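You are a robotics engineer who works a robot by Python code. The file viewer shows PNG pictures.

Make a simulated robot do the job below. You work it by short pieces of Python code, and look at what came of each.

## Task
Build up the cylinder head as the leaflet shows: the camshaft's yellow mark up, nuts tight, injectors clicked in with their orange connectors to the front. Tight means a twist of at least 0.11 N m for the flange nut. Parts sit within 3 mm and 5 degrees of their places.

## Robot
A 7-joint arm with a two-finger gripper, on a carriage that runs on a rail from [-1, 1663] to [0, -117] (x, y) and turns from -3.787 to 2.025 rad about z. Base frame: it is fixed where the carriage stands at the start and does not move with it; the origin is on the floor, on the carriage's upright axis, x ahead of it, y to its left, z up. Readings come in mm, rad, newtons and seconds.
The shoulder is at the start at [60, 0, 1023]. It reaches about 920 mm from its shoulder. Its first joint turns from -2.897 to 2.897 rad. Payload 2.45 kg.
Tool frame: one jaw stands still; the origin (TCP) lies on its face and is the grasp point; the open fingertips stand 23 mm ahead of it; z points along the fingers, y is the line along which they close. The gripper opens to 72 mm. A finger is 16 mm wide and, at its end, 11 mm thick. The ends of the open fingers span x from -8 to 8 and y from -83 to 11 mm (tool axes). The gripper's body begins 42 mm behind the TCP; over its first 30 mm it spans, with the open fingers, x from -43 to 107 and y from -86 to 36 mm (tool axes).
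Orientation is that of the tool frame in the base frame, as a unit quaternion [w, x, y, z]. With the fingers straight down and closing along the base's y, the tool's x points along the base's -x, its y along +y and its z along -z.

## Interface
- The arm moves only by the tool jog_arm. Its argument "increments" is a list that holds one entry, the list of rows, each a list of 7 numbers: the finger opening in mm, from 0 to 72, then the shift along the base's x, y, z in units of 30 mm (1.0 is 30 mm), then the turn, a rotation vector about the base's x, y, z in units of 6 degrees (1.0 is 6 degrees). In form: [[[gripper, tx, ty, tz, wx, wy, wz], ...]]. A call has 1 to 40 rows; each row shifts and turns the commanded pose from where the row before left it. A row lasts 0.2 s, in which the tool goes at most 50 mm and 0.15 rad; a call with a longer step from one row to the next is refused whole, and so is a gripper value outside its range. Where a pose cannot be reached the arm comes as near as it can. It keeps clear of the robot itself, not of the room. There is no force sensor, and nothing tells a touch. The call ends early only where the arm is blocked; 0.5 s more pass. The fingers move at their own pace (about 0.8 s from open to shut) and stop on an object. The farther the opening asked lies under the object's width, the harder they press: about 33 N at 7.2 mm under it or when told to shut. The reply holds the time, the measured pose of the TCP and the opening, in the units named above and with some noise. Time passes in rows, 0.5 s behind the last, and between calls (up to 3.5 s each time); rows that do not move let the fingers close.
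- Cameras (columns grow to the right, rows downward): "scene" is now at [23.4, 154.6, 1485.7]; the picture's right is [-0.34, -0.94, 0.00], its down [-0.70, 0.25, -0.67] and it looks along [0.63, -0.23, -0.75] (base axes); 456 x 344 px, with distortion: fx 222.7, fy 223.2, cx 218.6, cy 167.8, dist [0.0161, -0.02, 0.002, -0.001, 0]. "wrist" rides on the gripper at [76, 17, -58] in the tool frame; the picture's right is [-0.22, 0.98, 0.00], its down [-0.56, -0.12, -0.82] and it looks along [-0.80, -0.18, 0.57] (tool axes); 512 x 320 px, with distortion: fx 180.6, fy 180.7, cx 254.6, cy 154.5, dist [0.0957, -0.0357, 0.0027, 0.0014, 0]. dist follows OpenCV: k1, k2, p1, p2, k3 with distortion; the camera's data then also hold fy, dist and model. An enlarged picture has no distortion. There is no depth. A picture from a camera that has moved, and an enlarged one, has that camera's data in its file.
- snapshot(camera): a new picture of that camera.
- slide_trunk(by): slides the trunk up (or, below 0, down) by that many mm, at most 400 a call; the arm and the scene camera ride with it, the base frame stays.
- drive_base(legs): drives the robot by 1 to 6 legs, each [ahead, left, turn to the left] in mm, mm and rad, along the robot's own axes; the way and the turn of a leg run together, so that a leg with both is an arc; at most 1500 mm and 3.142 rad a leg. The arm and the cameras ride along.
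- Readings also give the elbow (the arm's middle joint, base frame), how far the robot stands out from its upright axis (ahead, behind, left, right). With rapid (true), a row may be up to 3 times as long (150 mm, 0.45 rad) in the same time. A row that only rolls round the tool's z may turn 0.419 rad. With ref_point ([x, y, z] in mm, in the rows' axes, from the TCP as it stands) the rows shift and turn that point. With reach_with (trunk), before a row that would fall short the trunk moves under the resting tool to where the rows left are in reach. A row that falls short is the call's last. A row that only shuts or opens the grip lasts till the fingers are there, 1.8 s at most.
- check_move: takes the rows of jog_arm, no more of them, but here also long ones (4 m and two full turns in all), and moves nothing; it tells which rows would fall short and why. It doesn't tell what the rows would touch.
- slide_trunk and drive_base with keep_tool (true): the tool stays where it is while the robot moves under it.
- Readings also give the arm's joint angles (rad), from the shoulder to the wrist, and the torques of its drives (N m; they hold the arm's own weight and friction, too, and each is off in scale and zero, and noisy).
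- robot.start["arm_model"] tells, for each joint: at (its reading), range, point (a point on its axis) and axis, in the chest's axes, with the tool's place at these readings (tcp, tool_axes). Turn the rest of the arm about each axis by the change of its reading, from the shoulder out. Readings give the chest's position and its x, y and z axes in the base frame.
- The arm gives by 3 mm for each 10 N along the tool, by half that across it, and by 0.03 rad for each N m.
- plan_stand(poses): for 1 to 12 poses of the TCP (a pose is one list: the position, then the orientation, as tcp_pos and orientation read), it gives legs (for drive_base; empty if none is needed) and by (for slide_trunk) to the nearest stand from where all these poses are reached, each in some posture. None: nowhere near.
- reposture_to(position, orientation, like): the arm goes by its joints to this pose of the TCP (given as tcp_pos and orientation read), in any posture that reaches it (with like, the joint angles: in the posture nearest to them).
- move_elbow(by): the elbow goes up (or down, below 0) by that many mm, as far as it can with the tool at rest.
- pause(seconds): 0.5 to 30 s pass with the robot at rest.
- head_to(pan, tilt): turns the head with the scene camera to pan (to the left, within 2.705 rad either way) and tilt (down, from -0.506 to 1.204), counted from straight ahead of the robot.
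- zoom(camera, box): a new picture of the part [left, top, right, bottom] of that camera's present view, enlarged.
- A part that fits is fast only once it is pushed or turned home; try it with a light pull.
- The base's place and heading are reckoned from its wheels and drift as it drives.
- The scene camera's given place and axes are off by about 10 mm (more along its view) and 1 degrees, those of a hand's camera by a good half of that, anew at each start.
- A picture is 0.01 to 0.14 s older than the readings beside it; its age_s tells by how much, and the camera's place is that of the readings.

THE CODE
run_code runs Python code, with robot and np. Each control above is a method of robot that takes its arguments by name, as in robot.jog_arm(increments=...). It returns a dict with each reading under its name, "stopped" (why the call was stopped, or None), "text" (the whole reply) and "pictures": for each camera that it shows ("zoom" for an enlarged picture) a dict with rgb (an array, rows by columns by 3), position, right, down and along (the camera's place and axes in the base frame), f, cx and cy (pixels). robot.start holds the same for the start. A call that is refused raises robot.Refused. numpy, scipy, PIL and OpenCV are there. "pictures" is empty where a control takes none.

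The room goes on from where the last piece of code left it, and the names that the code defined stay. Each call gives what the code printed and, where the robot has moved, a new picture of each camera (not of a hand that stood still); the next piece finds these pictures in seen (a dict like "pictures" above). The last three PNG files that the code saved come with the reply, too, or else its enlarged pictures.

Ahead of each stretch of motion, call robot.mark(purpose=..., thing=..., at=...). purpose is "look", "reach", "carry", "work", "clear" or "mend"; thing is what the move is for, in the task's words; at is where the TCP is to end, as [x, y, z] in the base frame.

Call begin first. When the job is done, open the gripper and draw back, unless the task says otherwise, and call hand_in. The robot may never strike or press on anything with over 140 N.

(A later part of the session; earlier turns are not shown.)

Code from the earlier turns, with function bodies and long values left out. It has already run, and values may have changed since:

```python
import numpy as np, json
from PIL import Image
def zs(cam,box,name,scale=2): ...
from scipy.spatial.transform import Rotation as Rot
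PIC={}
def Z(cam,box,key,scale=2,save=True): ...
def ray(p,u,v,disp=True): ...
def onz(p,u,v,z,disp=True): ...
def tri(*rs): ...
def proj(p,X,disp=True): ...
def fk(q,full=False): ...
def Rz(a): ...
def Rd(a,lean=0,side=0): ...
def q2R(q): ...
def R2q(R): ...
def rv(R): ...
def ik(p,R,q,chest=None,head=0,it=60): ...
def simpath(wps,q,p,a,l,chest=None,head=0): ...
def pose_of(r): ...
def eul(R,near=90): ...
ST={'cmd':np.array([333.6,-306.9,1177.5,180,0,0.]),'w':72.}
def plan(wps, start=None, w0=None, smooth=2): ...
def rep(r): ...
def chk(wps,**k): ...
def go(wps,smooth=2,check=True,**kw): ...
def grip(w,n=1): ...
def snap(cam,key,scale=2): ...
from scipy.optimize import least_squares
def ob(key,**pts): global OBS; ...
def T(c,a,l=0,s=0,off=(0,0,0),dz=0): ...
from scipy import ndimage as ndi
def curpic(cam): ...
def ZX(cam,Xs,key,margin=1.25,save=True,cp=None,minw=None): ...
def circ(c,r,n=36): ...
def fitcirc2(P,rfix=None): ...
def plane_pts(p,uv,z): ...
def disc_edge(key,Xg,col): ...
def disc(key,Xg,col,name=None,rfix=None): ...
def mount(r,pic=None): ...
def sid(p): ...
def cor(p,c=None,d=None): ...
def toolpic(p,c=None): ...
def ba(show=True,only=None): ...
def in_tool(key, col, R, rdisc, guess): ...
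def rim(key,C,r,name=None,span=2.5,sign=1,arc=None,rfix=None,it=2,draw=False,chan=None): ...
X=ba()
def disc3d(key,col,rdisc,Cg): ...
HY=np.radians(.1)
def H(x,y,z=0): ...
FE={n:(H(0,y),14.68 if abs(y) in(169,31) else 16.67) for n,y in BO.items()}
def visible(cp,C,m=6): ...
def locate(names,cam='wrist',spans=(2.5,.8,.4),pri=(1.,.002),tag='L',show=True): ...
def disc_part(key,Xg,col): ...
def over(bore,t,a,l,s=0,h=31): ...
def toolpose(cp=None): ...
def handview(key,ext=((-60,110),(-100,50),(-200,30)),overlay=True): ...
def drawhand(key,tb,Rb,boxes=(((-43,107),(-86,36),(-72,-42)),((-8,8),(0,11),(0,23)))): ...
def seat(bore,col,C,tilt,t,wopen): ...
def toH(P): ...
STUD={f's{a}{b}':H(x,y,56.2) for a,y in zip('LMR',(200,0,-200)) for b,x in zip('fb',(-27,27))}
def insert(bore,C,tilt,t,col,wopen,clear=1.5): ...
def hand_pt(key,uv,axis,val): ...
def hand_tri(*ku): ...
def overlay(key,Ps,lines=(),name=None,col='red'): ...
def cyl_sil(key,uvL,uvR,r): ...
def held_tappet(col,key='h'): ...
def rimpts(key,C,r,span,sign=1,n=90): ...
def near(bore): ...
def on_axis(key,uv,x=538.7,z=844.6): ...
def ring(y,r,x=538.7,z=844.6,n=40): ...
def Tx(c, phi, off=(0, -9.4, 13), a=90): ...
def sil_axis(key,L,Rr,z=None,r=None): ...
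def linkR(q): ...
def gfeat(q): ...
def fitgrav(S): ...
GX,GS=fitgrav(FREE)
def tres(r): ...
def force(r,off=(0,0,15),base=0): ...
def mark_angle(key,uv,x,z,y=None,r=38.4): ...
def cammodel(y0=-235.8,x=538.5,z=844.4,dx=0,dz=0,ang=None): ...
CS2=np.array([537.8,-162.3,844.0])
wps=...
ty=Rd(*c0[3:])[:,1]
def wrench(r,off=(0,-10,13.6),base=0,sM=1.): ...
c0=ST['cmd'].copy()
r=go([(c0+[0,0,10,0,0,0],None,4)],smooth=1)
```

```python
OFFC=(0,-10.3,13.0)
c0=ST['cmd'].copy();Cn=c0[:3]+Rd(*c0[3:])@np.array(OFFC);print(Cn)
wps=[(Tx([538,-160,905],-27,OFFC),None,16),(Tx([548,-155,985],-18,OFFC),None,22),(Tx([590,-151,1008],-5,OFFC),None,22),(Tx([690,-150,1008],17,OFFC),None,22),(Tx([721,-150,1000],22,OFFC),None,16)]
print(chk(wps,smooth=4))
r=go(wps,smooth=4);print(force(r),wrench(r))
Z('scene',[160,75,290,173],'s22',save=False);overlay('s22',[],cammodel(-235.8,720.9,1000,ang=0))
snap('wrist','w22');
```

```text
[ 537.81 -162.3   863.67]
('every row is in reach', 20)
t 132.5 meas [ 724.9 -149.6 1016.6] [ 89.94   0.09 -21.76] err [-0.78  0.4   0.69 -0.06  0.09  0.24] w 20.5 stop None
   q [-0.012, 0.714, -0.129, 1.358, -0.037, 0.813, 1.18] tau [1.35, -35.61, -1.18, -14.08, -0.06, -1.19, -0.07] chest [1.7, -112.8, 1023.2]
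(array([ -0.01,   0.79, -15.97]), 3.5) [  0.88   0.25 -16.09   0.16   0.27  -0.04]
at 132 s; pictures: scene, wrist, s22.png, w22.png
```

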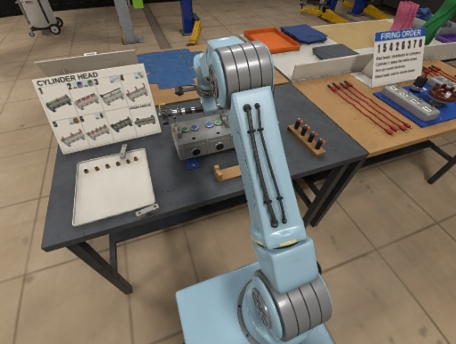

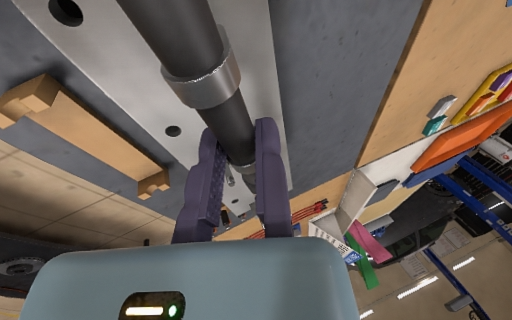

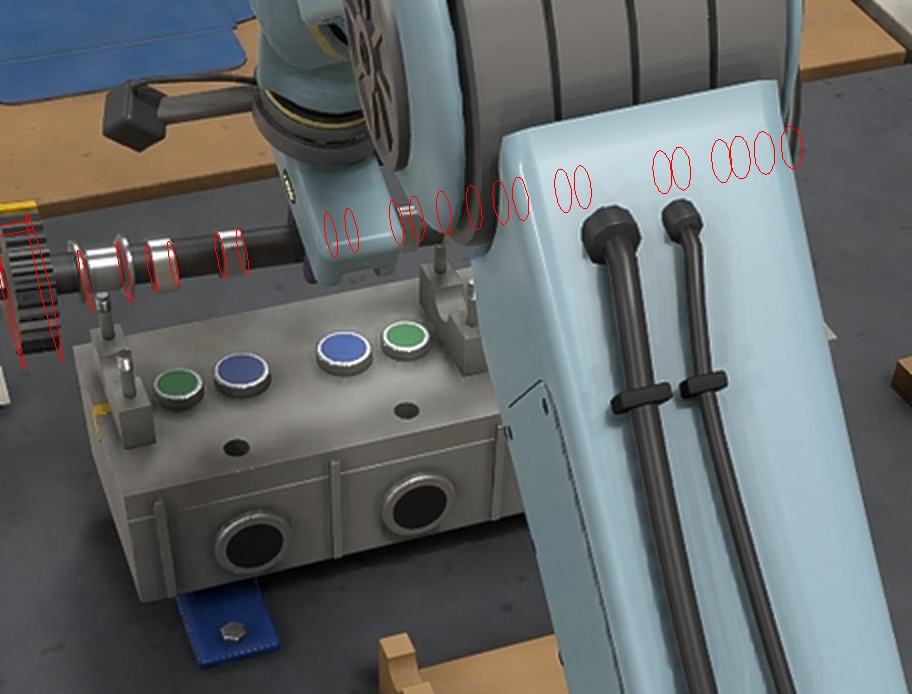

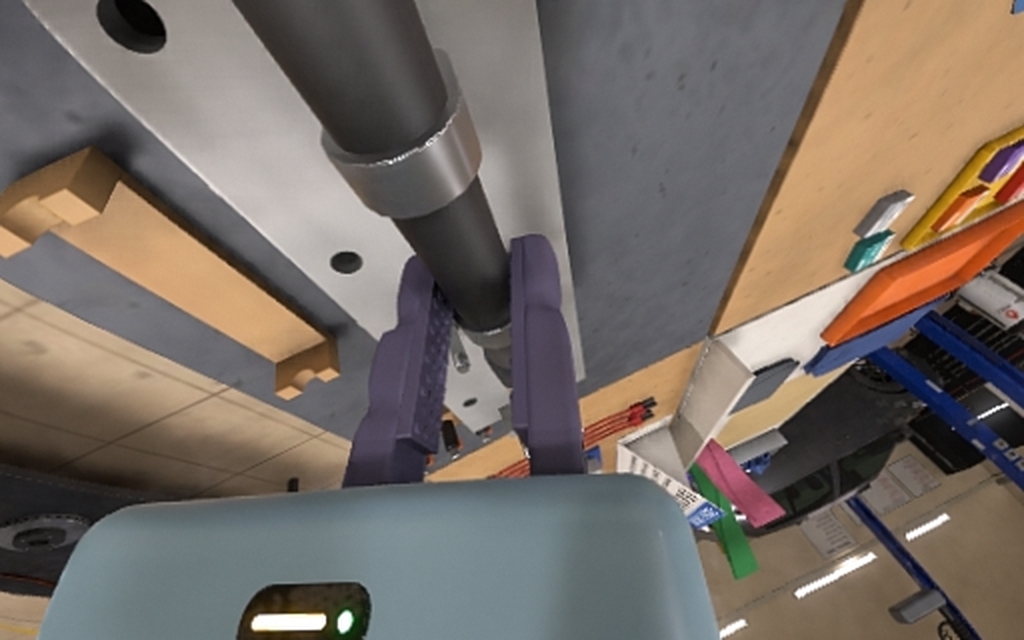

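```python
locate(['inj1','inj2','inj3','inj4']);print(toolpose()[0],eul(toolpose()[1]))
Z('wrist',[100,0,300,190],'w22z')
Z('scene',[152,92,222,146],'s22z')
print([ (n,rim('s22',*FE[n],span=2)[0]-FE[n][0]) for n in('inj1','inj2')])
```

```text
locate [ 1.32 -0.4  -0.19] [-0.02  0.08  0.08] {'inj1': 86, 'inj2': 90, 'inj3': 0, 'inj4': 69}
[ 724.95 -149.92 1015.29] [ 89.93   0.18 -21.76]
[('inj1', array([-0.23,  0.04,  0.  ])), ('inj2', array([ 0.01, -0.01,  0.  ]))]
at 132 s; pictures: w22z.png, s22z.png
```

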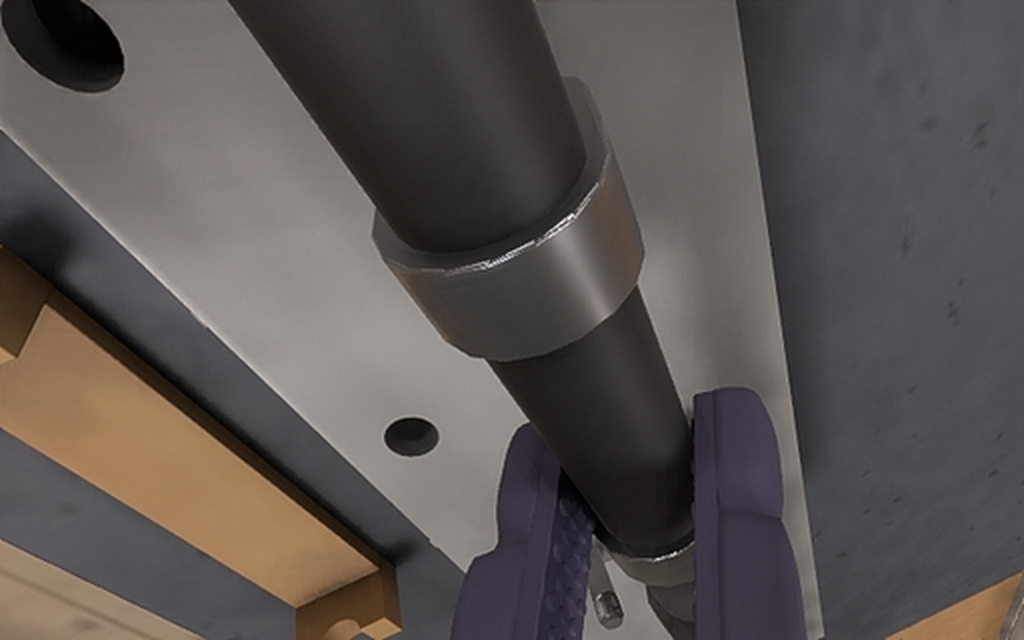

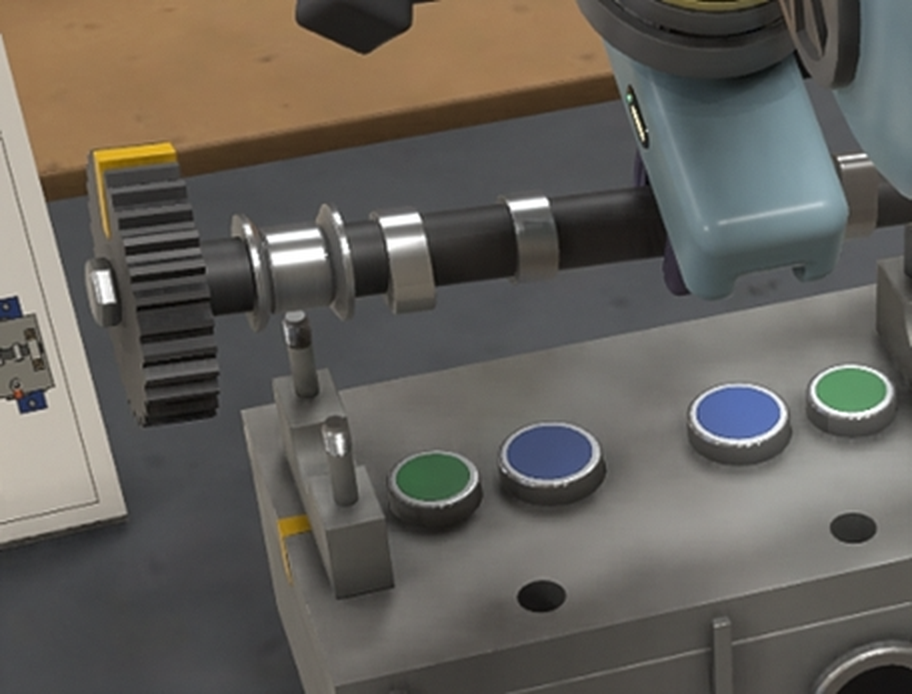

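```python
def edge_refine(key,uv,nrm,span=6):
    p=PIC[key];s=p['scale'];g=ndi.gaussian_filter(p['rgb'].astype(float).mean(2),.7);n=np.array(nrm,float);n/=np.linalg.norm(n);tg=np.array([-n[1],n[0]])
    ts=np.arange(-span,span,.1);I=0
    for k in (-4,-2,0,2,4):
        P=(np.array(uv)+k*tg+np.outer(ts,n)+.5)/s-.5;I=I+ndi.map_coordinates(g,[P[:,1],P[:,0]],order=1,mode='nearest')
    D=np.abs(ndi.gaussian_filter1d(I,6,order=1,mode='nearest'));return np.array(uv)+n*ts[D.argmax()]
def fit_axis(obs,x0,rfix=None):
    rs=[(ray(cor(k),*uv),w) for k,uv,w in obs]
    def f(x):
        P=np.array([x[0],-150,x[1]]);D=np.array([x[2],1,x[3]]);res=[]
        for (o,d),w in rs:
            n=np.cross(D,d);n/=np.linalg.norm(n);res.append((abs((P-o)@n)-(rfix or x[4]))/w)
        return np.array(res)
    o=least_squares(f,x0,loss='soft_l1',x_scale=[1,1,.01,.01,1]);print('res',o.fun);return o.x
obs=[('w22z',edge_refine('w22z',u,(1,-.7)),.1) for u in [(240,14),(300,99),(365,189),(497,371),(522,410)]]+[('w22z',edge_refine('w22z',u,(1,-.35)),.1) for u in [(540,12),(557,63),(643,299),(680,399)]]
obs+=[('s22z',edge_refine('s22z',u,(.1,1),5),.2) for u in [(220,238),(450,211),(485,207),(580,195),(620,191),(230,314),(460,282),(495,278),(580,268),(640,261)]]
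ax=fit_axis(obs,[720,1000,0,.02,11]);print(ax[:2],np.degrees(ax[2:4]),ax[4])
for y0 in (-235.8,):
    overlay('s22z',[],cammodel(y0,ax[0]+ax[2]*(y0+150),ax[1]+ax[3]*(y0+150),ax[2],ax[3],ang=0),name='a')
```

```text
res [ 0.19  0.05  0.02  0.21  0.13  0.07  0.4   0.15  0.1  -0.09 -0.1  -0.39  0.03 -7.38  0.06 -0.1  -0.38 -0.27 -0.43]
[720.89 997.9 ] [-1.87  5.17] 10.43400507744671
at 132 s; pictures: a.png
```

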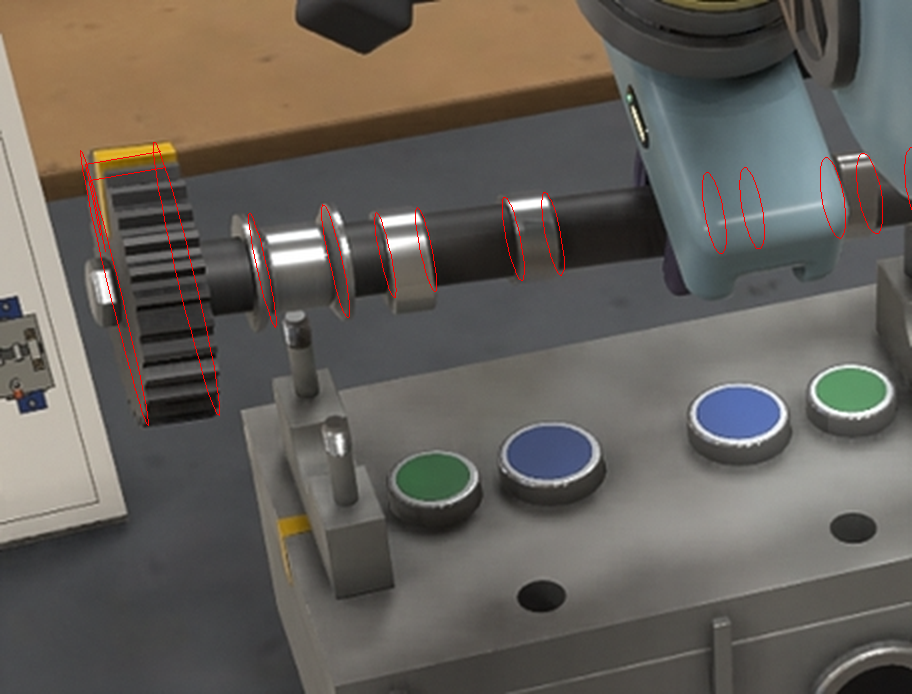

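```python
def align_shaft(ax,y0,target_z,roll,dy_extra=0):
    c0=ST['cmd'].copy();R=Rd(*c0[3:]);D=np.array([ax[2],1,ax[3]]);D/=np.linalg.norm(D);Dt=Rz(HY)@np.array([0,1.,0])
    Q=Rot.from_rotvec(np.cross(D,Dt)).as_matrix();Q=Rot.from_rotvec(-Dt*np.radians(roll)).as_matrix()@Q
    Cg=np.array([ax[0],-150,ax[1]]);s=(-150-y0)/D[1]
    Ct=H(0,s+dy_extra,0);Ct[2]=target_z
    return np.r_[Ct+Q@(c0[:3]-Cg),eul(Q@R)]
P1=align_shaft(ax,-235.2,985,7);P2=align_shaft(ax,-235.2,960,7);print(P1,P2)
r=go([(P1,None,6),(P2,None,9)],smooth=2);print(wrench(r))
locate(['inj1','inj2','inj3','inj4'])
Z('wrist',[100,0,300,190],'w23z')
Z('scene',[152,100,222,154],'s23z')
```

```text
[ 723.31 -148.75 1003.4    87.62   -4.88  -29.11] [ 723.31 -148.75  978.4    87.62   -4.88  -29.11]
t 134.5 meas [ 721.3 -148.5  979. ] [ 87.63  -4.66 -28.88] err [-2.01  0.25  0.6   0.    0.21  0.23] w 20.5 stop None
   q [-0.093, 0.721, -0.201, 1.515, 0.007, 0.478, 1.34] tau [0.75, -35.82, -2.73, -13.6, -0.26, -1.83, -0.07] chest [1.8, -112.8, 1023.2]
[  2.75  -0.14 -17.14   0.26   0.59  -0.  ]
locate [-0.36 -0.   -1.52] [0.09 0.02 0.06] {'inj1': 87, 'inj2': 90, 'inj3': 12, 'inj4': 51}
at 135 s; pictures: scene, wrist, w23z.png, s23z.png
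```

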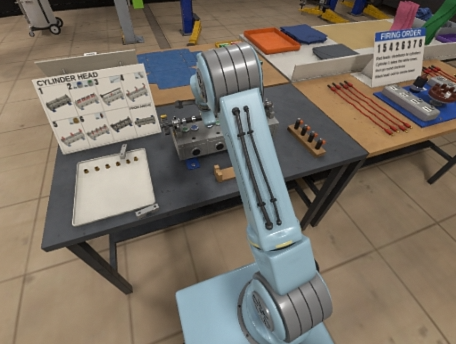

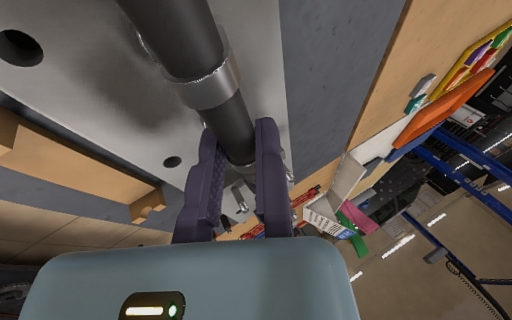

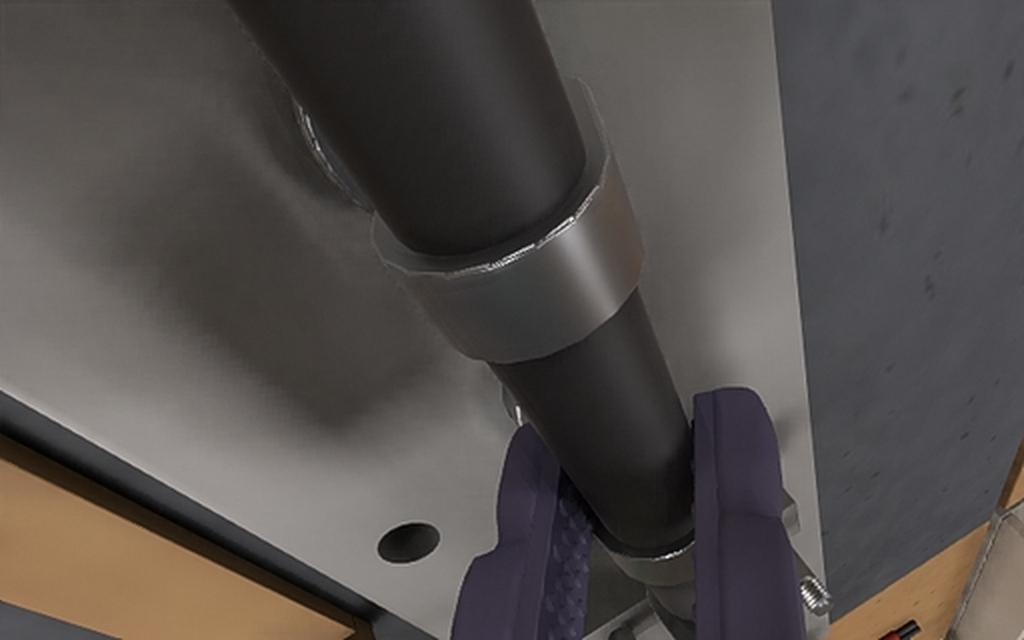

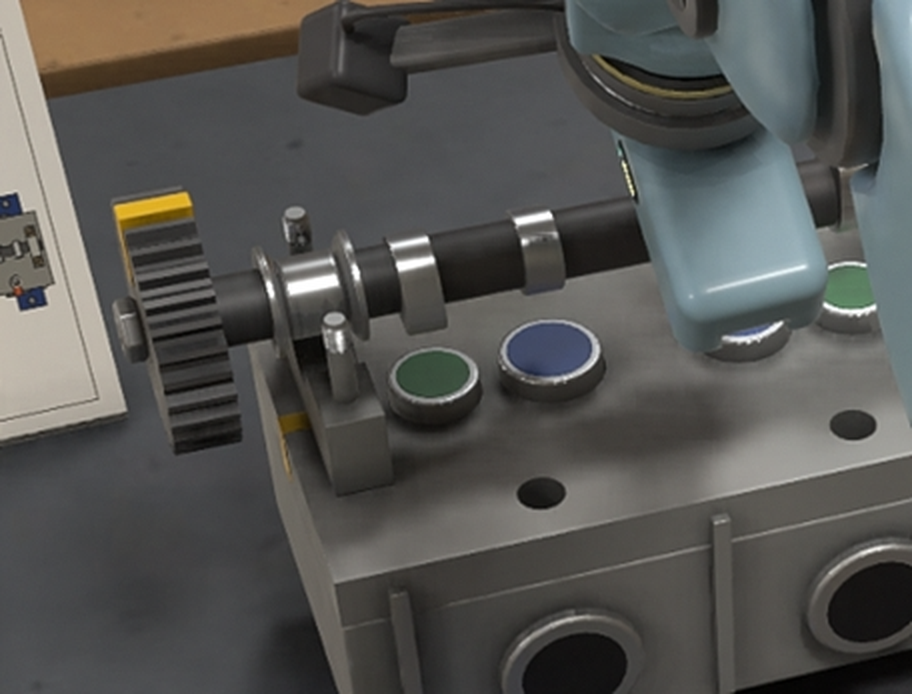

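```python
obs=[('w23z',edge_refine('w23z',u,(1,-.7)),.1) for u in [(240,14),(262,45),(365,189),(497,371),(522,410)]]+[('w23z',edge_refine('w23z',u,(1,-.35)),.1) for u in [(540,12),(557,63),(643,299),(680,399)]]
obs+=[('s23z',edge_refine('s23z',u,(.15,1),6),.2) for u in [(232,271),(455,231),(495,224),(575,208),(620,200),(820,168),(245,344),(465,301),(500,294),(585,279),(635,270)]]
ax=fit_axis(obs,[720,960,0,.0,10.5]);print(ax[:2],np.degrees(ax[2:4]),ax[4])
def camm2(ax,y0,ang):
    x,z=ax[0]+ax[2]*(y0+150),ax[1]+ax[3]*(y0+150);L=cammodel(y0,x,z,ax[2],ax[3],ang=ang);return L
ped=[np.array([H(x,y,27) for x,y in [(-38,191),(-38,209),(38,209),(38,191),(-38,191)]])]
Z('scene',[156,106,196,136],'s23y',save=False)
overlay('s23y',[],camm2(ax,-235.8,0)+ped,name='a');overlay('s23y',[],name='b');overlay('w23z',[],camm2(ax,-235.8,0)[2:6],name='c')
```

```text
res [-0.08 -0.09  0.03  0.12  0.97  0.11 -0.03 -0.    1.35 -0.51 -0.09  0.18  0.54 -7.57 -6.96  0.53 -0.03 -0.81 -0.82 -0.46]
[720.58 960.26] [-0.29  0.31] 10.420167511932275
at 135 s; pictures: a.png, b.png, c.png
```

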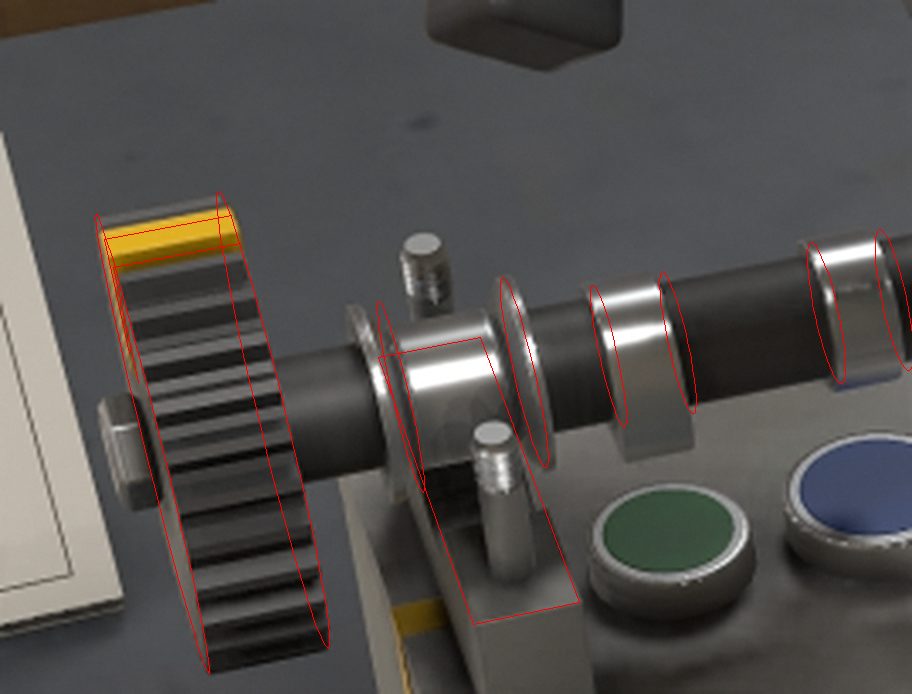

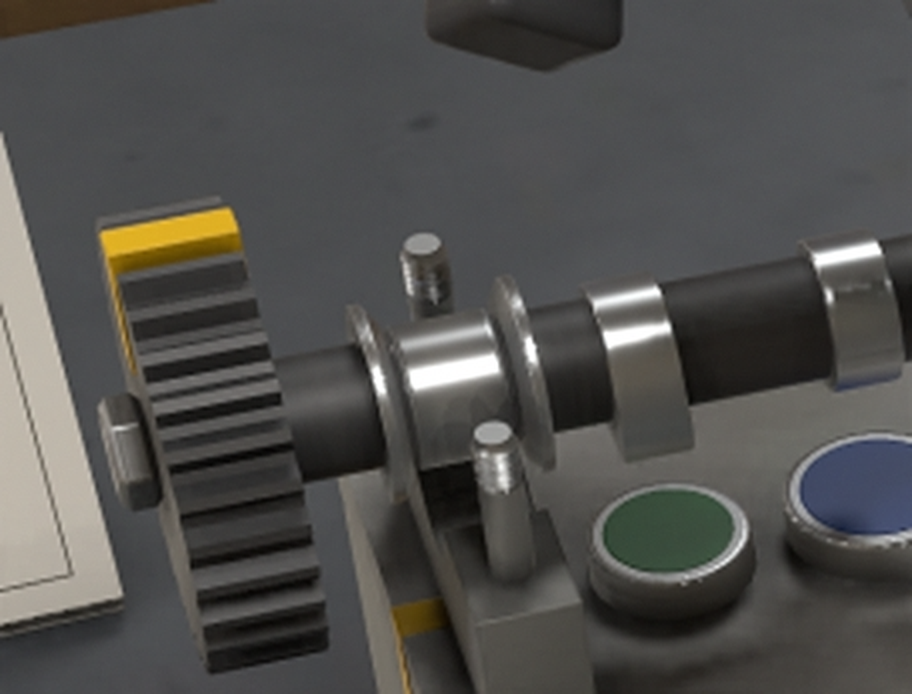

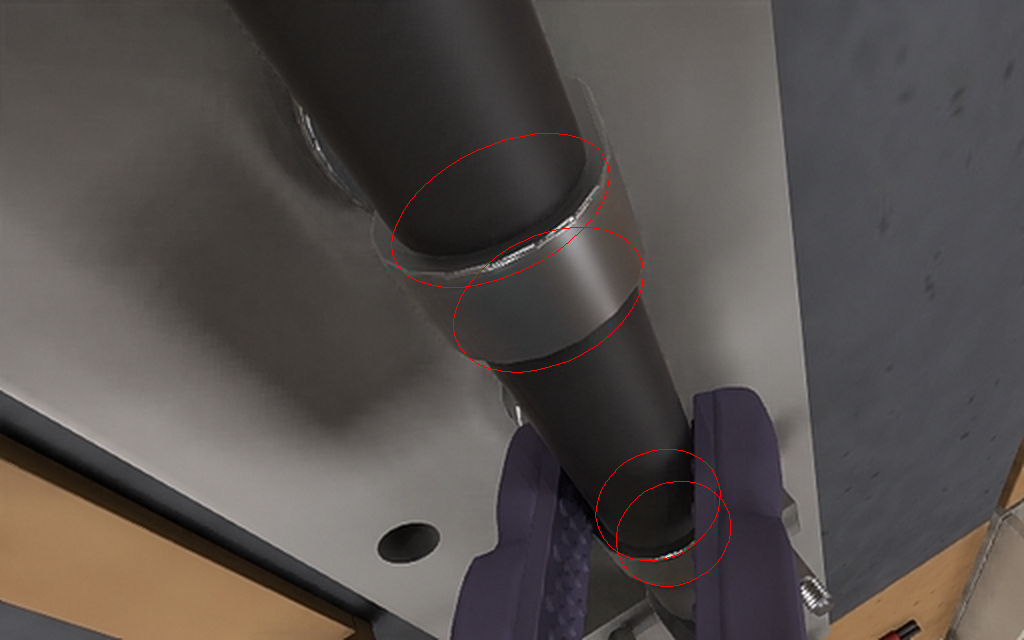

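```python
P1=align_shaft(ax,-234.4,956,2);P2=align_shaft(ax,-234.4,942.5,2);print(P1,P2)
r=go([(P1,None,3),(P2,None,3.5)],smooth=1);print(wrench(r))
Z('scene',[156,110,196,140],'s24y',save=False)
axN=[720.87-.15,941.3,-.0017,0]
overlay('s24y',[],camm2(axN,-235.8,0)+ped,name='a');overlay('s24y',[],name='b')
```

```text
[ 722.82 -150.06  974.21   87.26   -5.09  -31.13] [ 722.82 -150.06  960.71   87.26   -5.09  -31.13]
t 136.1 meas [ 721.4 -150.3  962.3] [ 87.24  -5.13 -30.83] err [-1.42 -0.24  1.59 -0.02 -0.04  0.3 ] w 20.5 stop None
   q [-0.093, 0.737, -0.199, 1.559, 0.04, 0.365, 1.37] tau [0.29, -35.6, -1.47, -14.16, -0.35, -1.92, -0.17] chest [1.7, -112.9, 1023.2]
[ -1.46  -1.56 -17.46   0.37  -0.26   0.01]
at 136 s; pictures: scene, wrist, a.png, b.png
```

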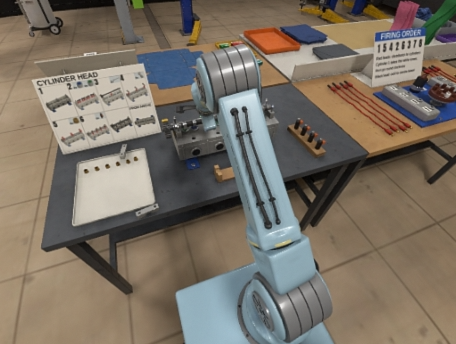

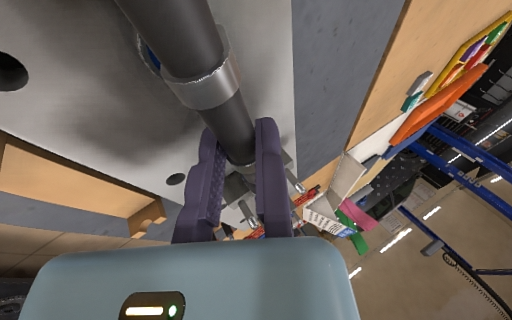

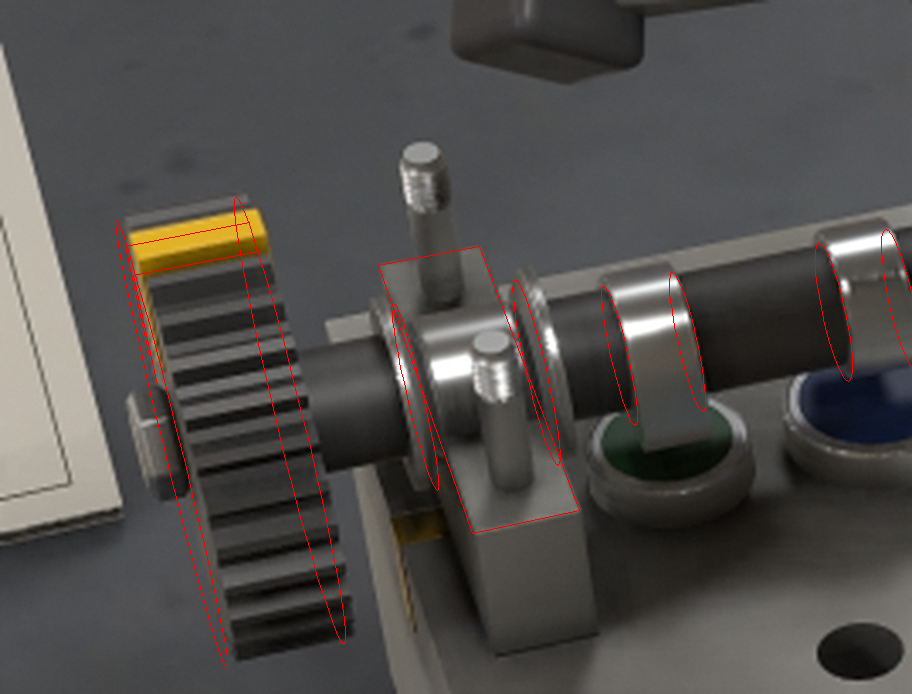

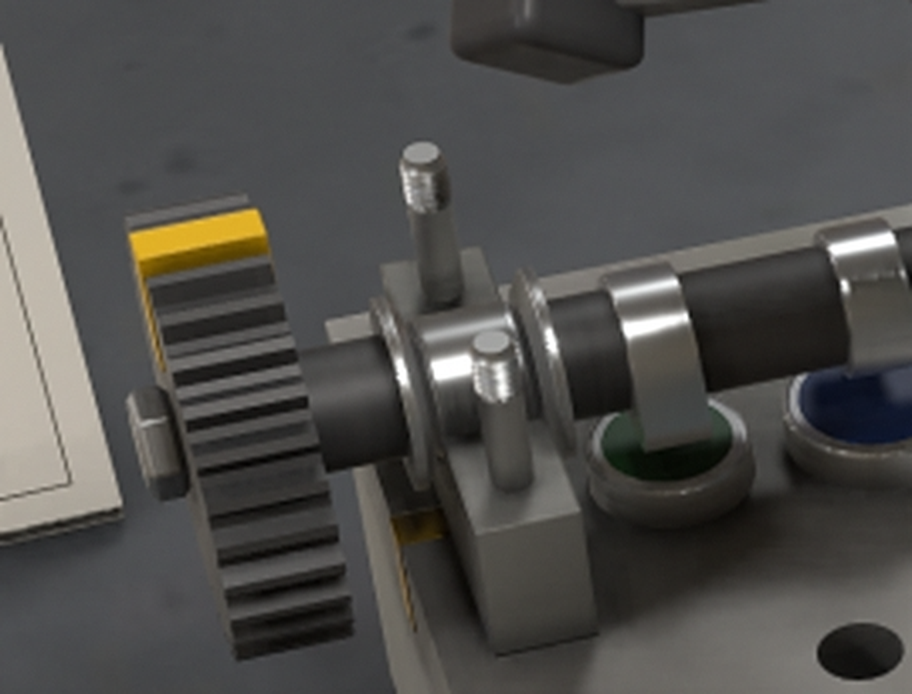

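```python
r=go([(ST['cmd']+[0,0,-5,0,0,0],None,2)],smooth=1);print(wrench(r),force(r))
Z('scene',[156,110,196,140],'s25y',save=False)
overlay('s25y',[],camm2(axN,-236.3,0)+ped,name='a');overlay('s25y',[],name='b')
```

```text
t 137.0 meas [ 721.  -151.3  960.5] [ 87.15  -5.1  -31.17] err [-1.82 -1.24  4.79 -0.11 -0.01 -0.04] w 20.5 stop None
   q [-0.093, 0.74, -0.197, 1.564, 0.045, 0.353, 1.374] tau [0.04, -29.7, -1.42, -10.05, -0.19, -1.06, -0.17] chest [1.4, -112.8, 1023.3]
[ 1.83 -0.99 -8.22  0.11  0.22 -0.18] (array([ 0.51, -0.72, -8.05]), 5.6)
at 137 s; pictures: scene, wrist, a.png, b.png
```

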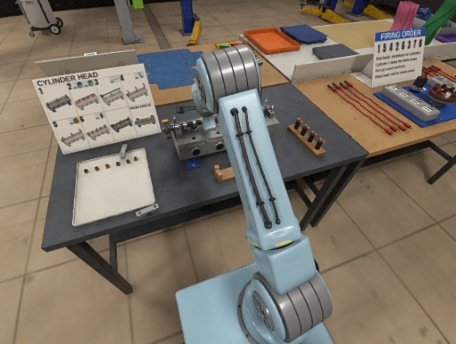

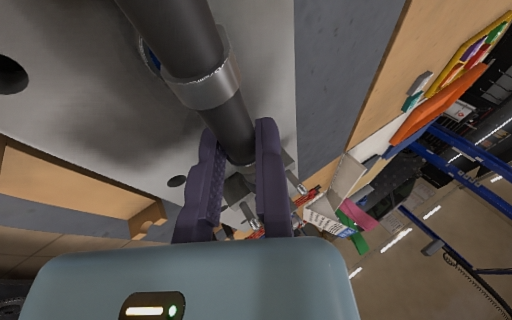

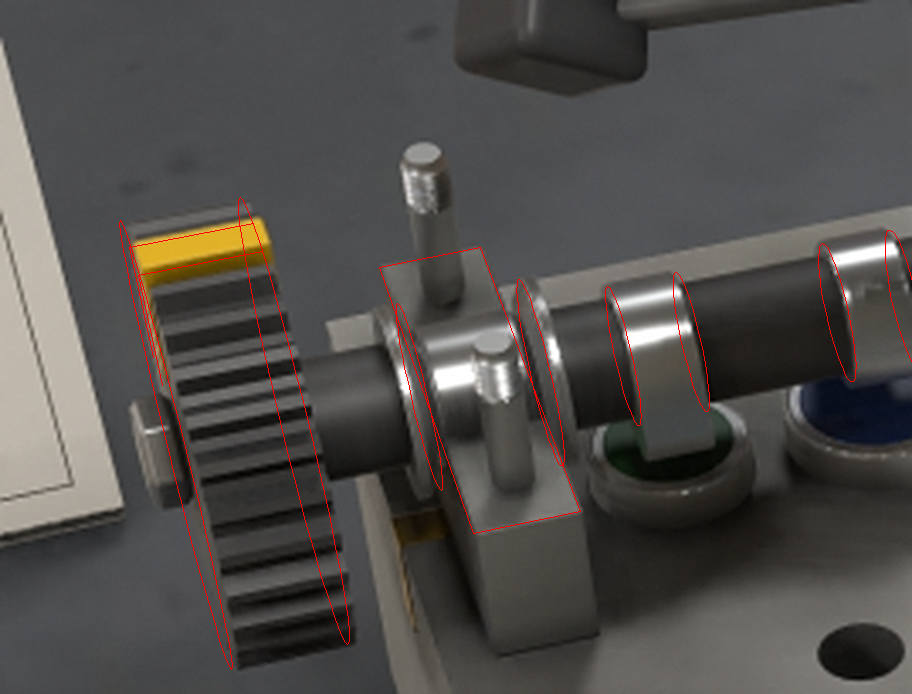

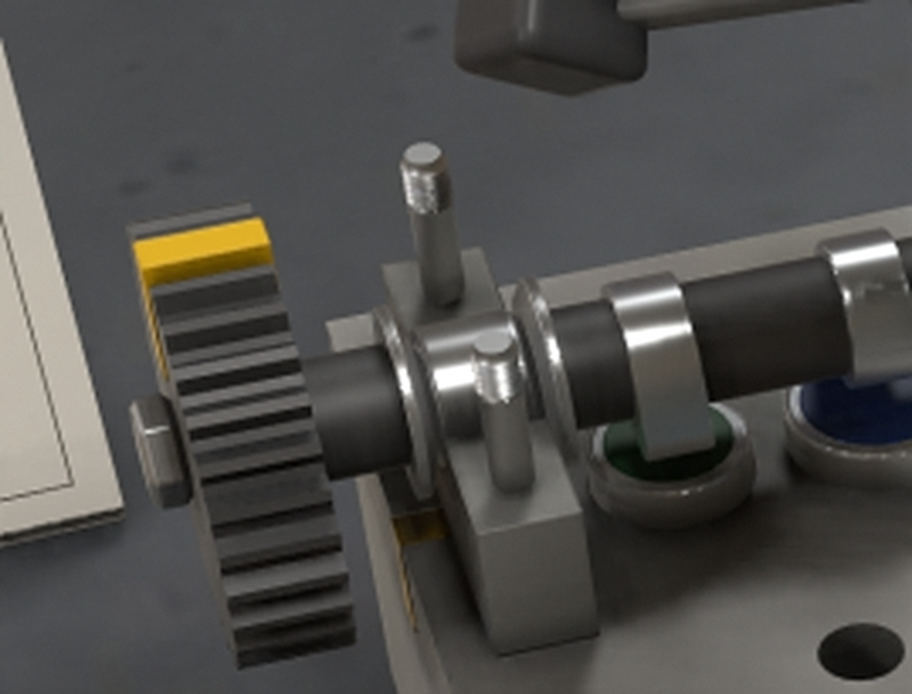

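```python
def mark_scene(key,cols,rows,x=720.45,z=940.9):
    im=PIC[key]['rgb'].astype(float);out=[]
    for c in cols:
        yv=(im[rows[0]:rows[1],c,0]-im[rows[0]:rows[1],c,2]);d=np.diff(ndi.gaussian_filter1d(yv,.6))
        def pk(dd,a=0,b=None):
            j=a+dd[a:b].argmax();return j+.5+.5*(dd[j-1]-dd[j+1])/(dd[j-1]-2*dd[j]+dd[j+1])
        e1=pk(d);e3=pk(-d);e2=pk(-d,int(e1)+4,int(e3)-3)
        out.append([mark_angle(key,(2*c+.5,2*(rows[0]+e)+.5),x,z,r=np.hypot(38.4,4))[0] for e in(e1,e2)]+[e1,e2,e3])
    return np.array(out)
print(mark_scene('s25y',[85,95,105,115],(105,145)))
print([ (n,rim('s25y',STUD[n],3.1,span=.8,sign=-1)[0]-STUD[n]) for n in('sLf','sLb')])
Image.fromarray(PIC['s25y']['rgb'][90:200,50:190]).resize((980,770),Image.BICUBIC).save('a.png')
```

```text
[[ 9.09 -2.6  12.2  25.82 35.78]
 [ 9.25 -2.6  10.13 23.88 33.47]
 [ 9.3  -2.68  8.16 22.06 31.77]
 [ 9.25 -2.73  6.28 20.19 29.83]]
[('sLf', array([ 0.67, -0.64,  0.  ])), ('sLb', array([ 0.3, -0.3,  0. ]))]
at 137 s; pictures: a.png
```

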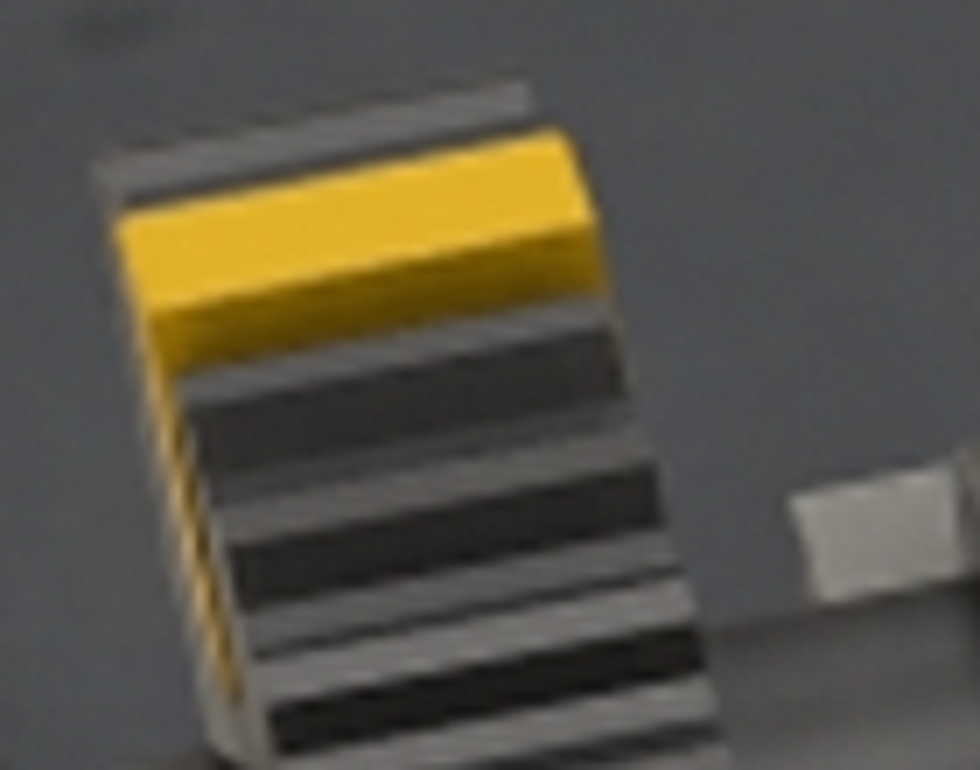

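```python
c0=ST['cmd'].copy();R=Rd(*c0[3:]);Pv=c0[:3]+R@np.array([0,-10.3,15.3]);Q=Rot.from_rotvec([0,-np.radians(2.7),0]).as_matrix()
robot.mark(purpose='work',thing='camshaft',at=list(c0[:3]))
P1=np.r_[Pv+Q@(c0[:3]-Pv)+[0,0,-1.2],eul(Q@R)]
r=go([(P1,None,1.)],smooth=1);print(force(r))
Z('scene',[156,110,196,140],'s26y',save=False);print(mark_scene('s26y',[85,95,105,115],(105,145)))
robot.mark(purpose='clear',thing='camshaft',at=[690,-150,1020])
r=grip(27);print(force(r))
Z('scene',[156,110,196,140],'s27y',save=False);print(mark_scene('s27y',[85,95,105,115],(105,145)))
overlay('s27y',[],camm2(axN,-236.3,0)+ped,name='a')
```

```text
t 137.7 meas [ 720.4 -151.1  960.5] [ 86.68  -5.1  -33.55] err [-1.55 -1.04  5.96 -0.33 -0.14  0.28] w 20.5 stop None
   q [-0.093, 0.731, -0.194, 1.597, 0.068, 0.274, 1.395] tau [-0.41, -26.56, -1.02, -8.7, -0.19, -0.76, -0.05] chest [-0.2, -114.9, 1025.0]
(array([ 0.26, -1.14, -3.82]), 3.8)
[[ 6.49  1.49 14.82 20.51 29.68]
 [ 6.4  -5.41 12.98 27.76 37.25]
 [ 6.34 -5.24 11.12 25.58 35.1 ]
 [ 6.34 -5.34  9.2  23.79 33.28]]
t 138.2 meas [ 720.2 -149.1  958.4] [ 86.82  -4.88 -33.8 ] err [-1.75  0.96  3.86 -0.2   0.07  0.04] w 27.3 stop None
   q [-0.093, 0.733, -0.192, 1.597, 0.072, 0.269, 1.396] tau [0.87, -20.55, -1.42, -5.73, -0.05, 0.02, 0.03] chest [-0.5, -114.7, 1025.0]
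(array([-0.24,  0.44,  5.17]), 1.7)
Traceback (most recent call last):
  File "code76", line 9, in <module>
    Z('scene',[156,110,196,140],'s27y',save=False);print(mark_scene('s27y',[85,95,105,115],(105,145)))
                                                         ~~~~~~~~~~^^^^^^^^^^^^^^^^^^^^^^^^^^^^^^^^^^
  File "code75", line 8, in mark_scene
    e1=pk(d);e3=pk(-d);e2=pk(-d,int(e1)+4,int(e3)-3)
                ~~^^^^
  File "code75", line 7, in pk
    j=a+dd[a:b].argmax();return j+.5+.5*(dd[j-1]-dd[j+1])/(dd[j-1]-2*dd[j]+dd[j+1])
                                                 ~~^^^^^
IndexError: index 39 is out of bounds for axis 0 with size 39
at 138 s; pictures: scene, wrist, 525_zoom.png, 527_zoom.png
```

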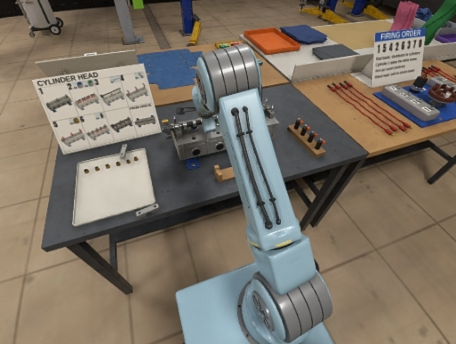

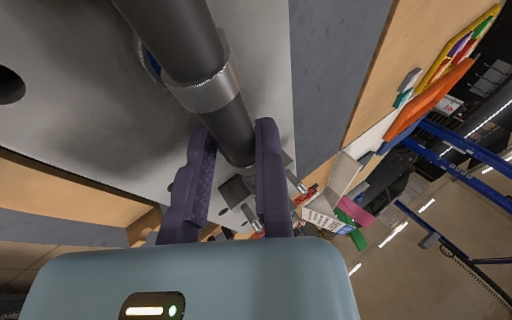

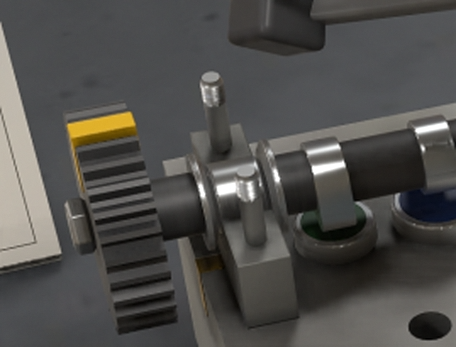

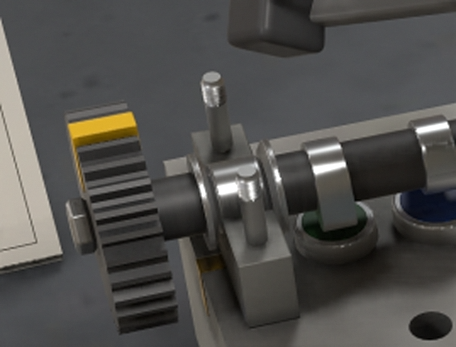

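```python
print(mark_scene('s27y',[95,105,115],(100,150)))
p=cor('w6cap')
h1=tri(ray(p,132,356),ray(cor('w4cap'),658,203),ray(cor('w10'),784,62));h2=tri(ray(p,573,343),ray(cor('w10'),704,168),ray(cor('w8'),116,227));print(h1,h2)
print(onz(p,132,356,819.3),onz(p,573,343,819.3),onz(p,719,427,819.3),onz(p,608,250,819.3),onz(p,121,441,819.3))
print('hole dia',np.linalg.norm(onz(p,525,303,819.3)-onz(p,621,383,819.3)))
for k in ['hv3','hv7','hv9']: overlay(k,[],name={'hv3':'a','hv7':'b','hv9':'c'}[k])
```

```text
[[ 6.14 -5.72 18.2  33.14 42.58]
 [ 6.09 -5.87 16.33 31.42 40.63]
 [ 6.05 -5.6  14.45 29.09 38.38]]
(array([854.37, -88.47, 819.21]), [0.22, 0.36, 0.47]) (array([ 831.59, -136.69,  818.65]), [0.1, 0.17, 0.14])
[854.57 -88.53 819.3 ] [ 831.48 -137.45  819.3 ] [ 818.74 -143.48  819.3 ] [ 834.62 -151.28  819.3 ] [851.04 -75.51 819.3 ]
hole dia 9.567597729825417
at 138 s; pictures: a.png, b.png, c.png
```

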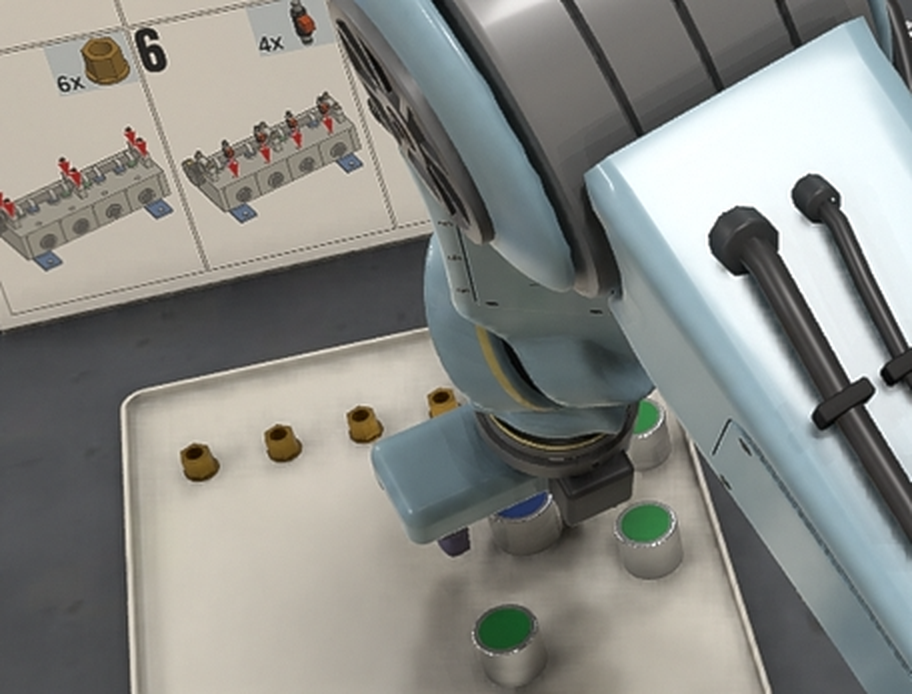

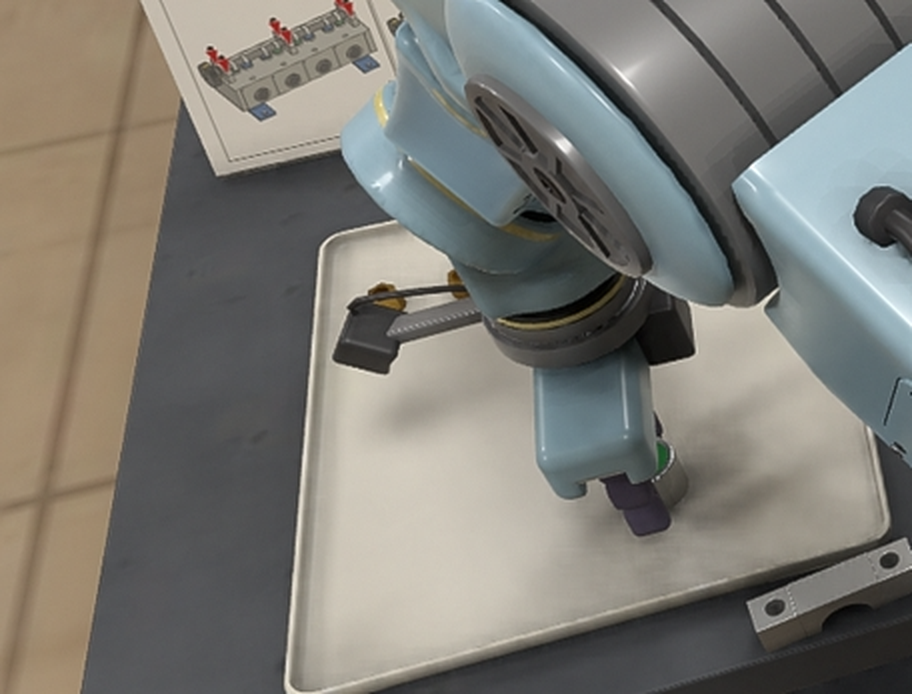

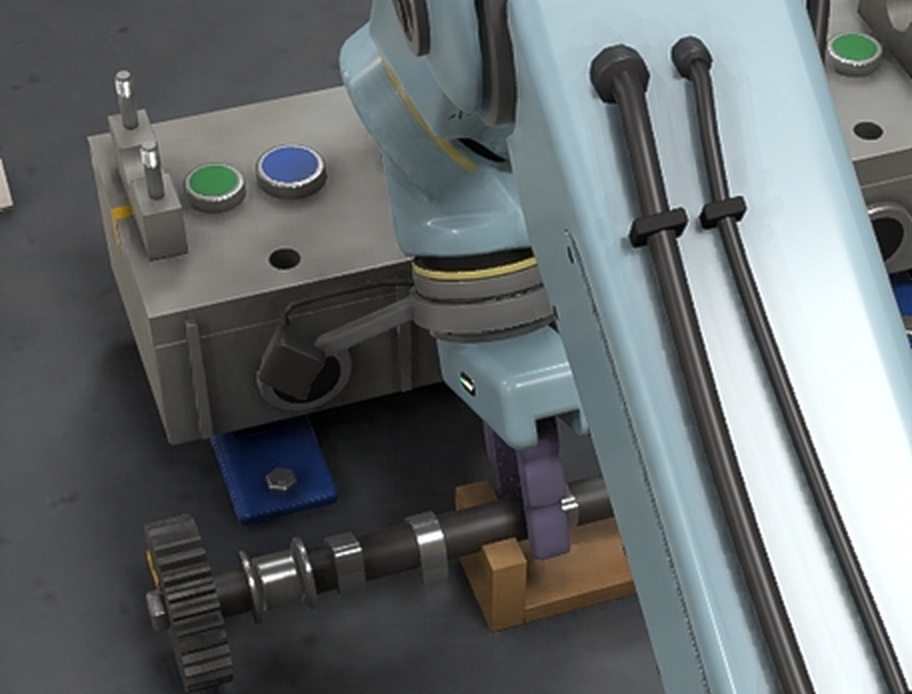

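```python
c0=ST['cmd'].copy();R=Rd(*c0[3:]);ty=R[:,1];az=R[:,2]
CAP2=(X['cap2a']+X['cap2b'])/2;a2=np.degrees(np.arctan2(*(X['cap2a']-X['cap2b'])[[1,0]]));print(CAP2,a2)
Pg=T(CAP2-[0,0,4],a2,15,0,(0,-11.5,19));print(Pg)
robot.mark(purpose='reach',thing='bearing cap',at=list(Pg[:3]))
p1=c0+[*(ty*4.2),0,0,0]
r=go([(p1,28,3),(p1+[*(-az*14),0,0,0],28,7),(p1+[*(-az*40)+[0,0,15],0,0,8],28,22),([620,-70,1020,92,5,-8],30,40),(Pg+[15,-15,110,0,0,0],30,45),(Pg+[0,0,55,0,0,0],30,30)],smooth=2)
print(force(r))
Z('scene',[156,110,196,140],'s28y',save=False)
snap('wrist','w28');handview('hv10')
cp=curpic('wrist');ZX('wrist',np.r_[circ(X['cap2a'],16),circ(X['cap2b'],16)],'w28z',cp=cp,save=False)
for n in('cap2a','cap2b'): print(rim('w28z',X[n],4.7,span=2.5,draw=True),X[n])
```

```text
[467.16 138.8  819.38] 98.46617242315621
[479.25 135.63 833.73  98.47  15.     0.  ]
t 142.9 meas [478.  135.7 888.5] [98.25 14.99  0.06] err [-1.25  0.07 -0.23 -0.22 -0.01  0.06] w 30.1 stop None
   q [-0.361, 0.651, 0.11, 1.965, 0.262, 0.562, 1.374] tau [1.01, -20.47, 0.55, -5.26, 0.08, 0.24, 0.0] chest [-0.3, -114.7, 1025.0]
(array([-0.26,  0.55,  0.15]), 1.7)
(array([463.26, 165.08, 819.3 ]), np.float64(4.79), np.float64(0.04), 120) [463.17 165.56 819.3 ]
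(array([471.53, 111.8 , 819.46]), np.float64(4.69), np.float64(0.054), 70) [471.14 112.04 819.46]
at 143 s; pictures: scene, wrist, w28.png, hv10.png, w28z.png
```

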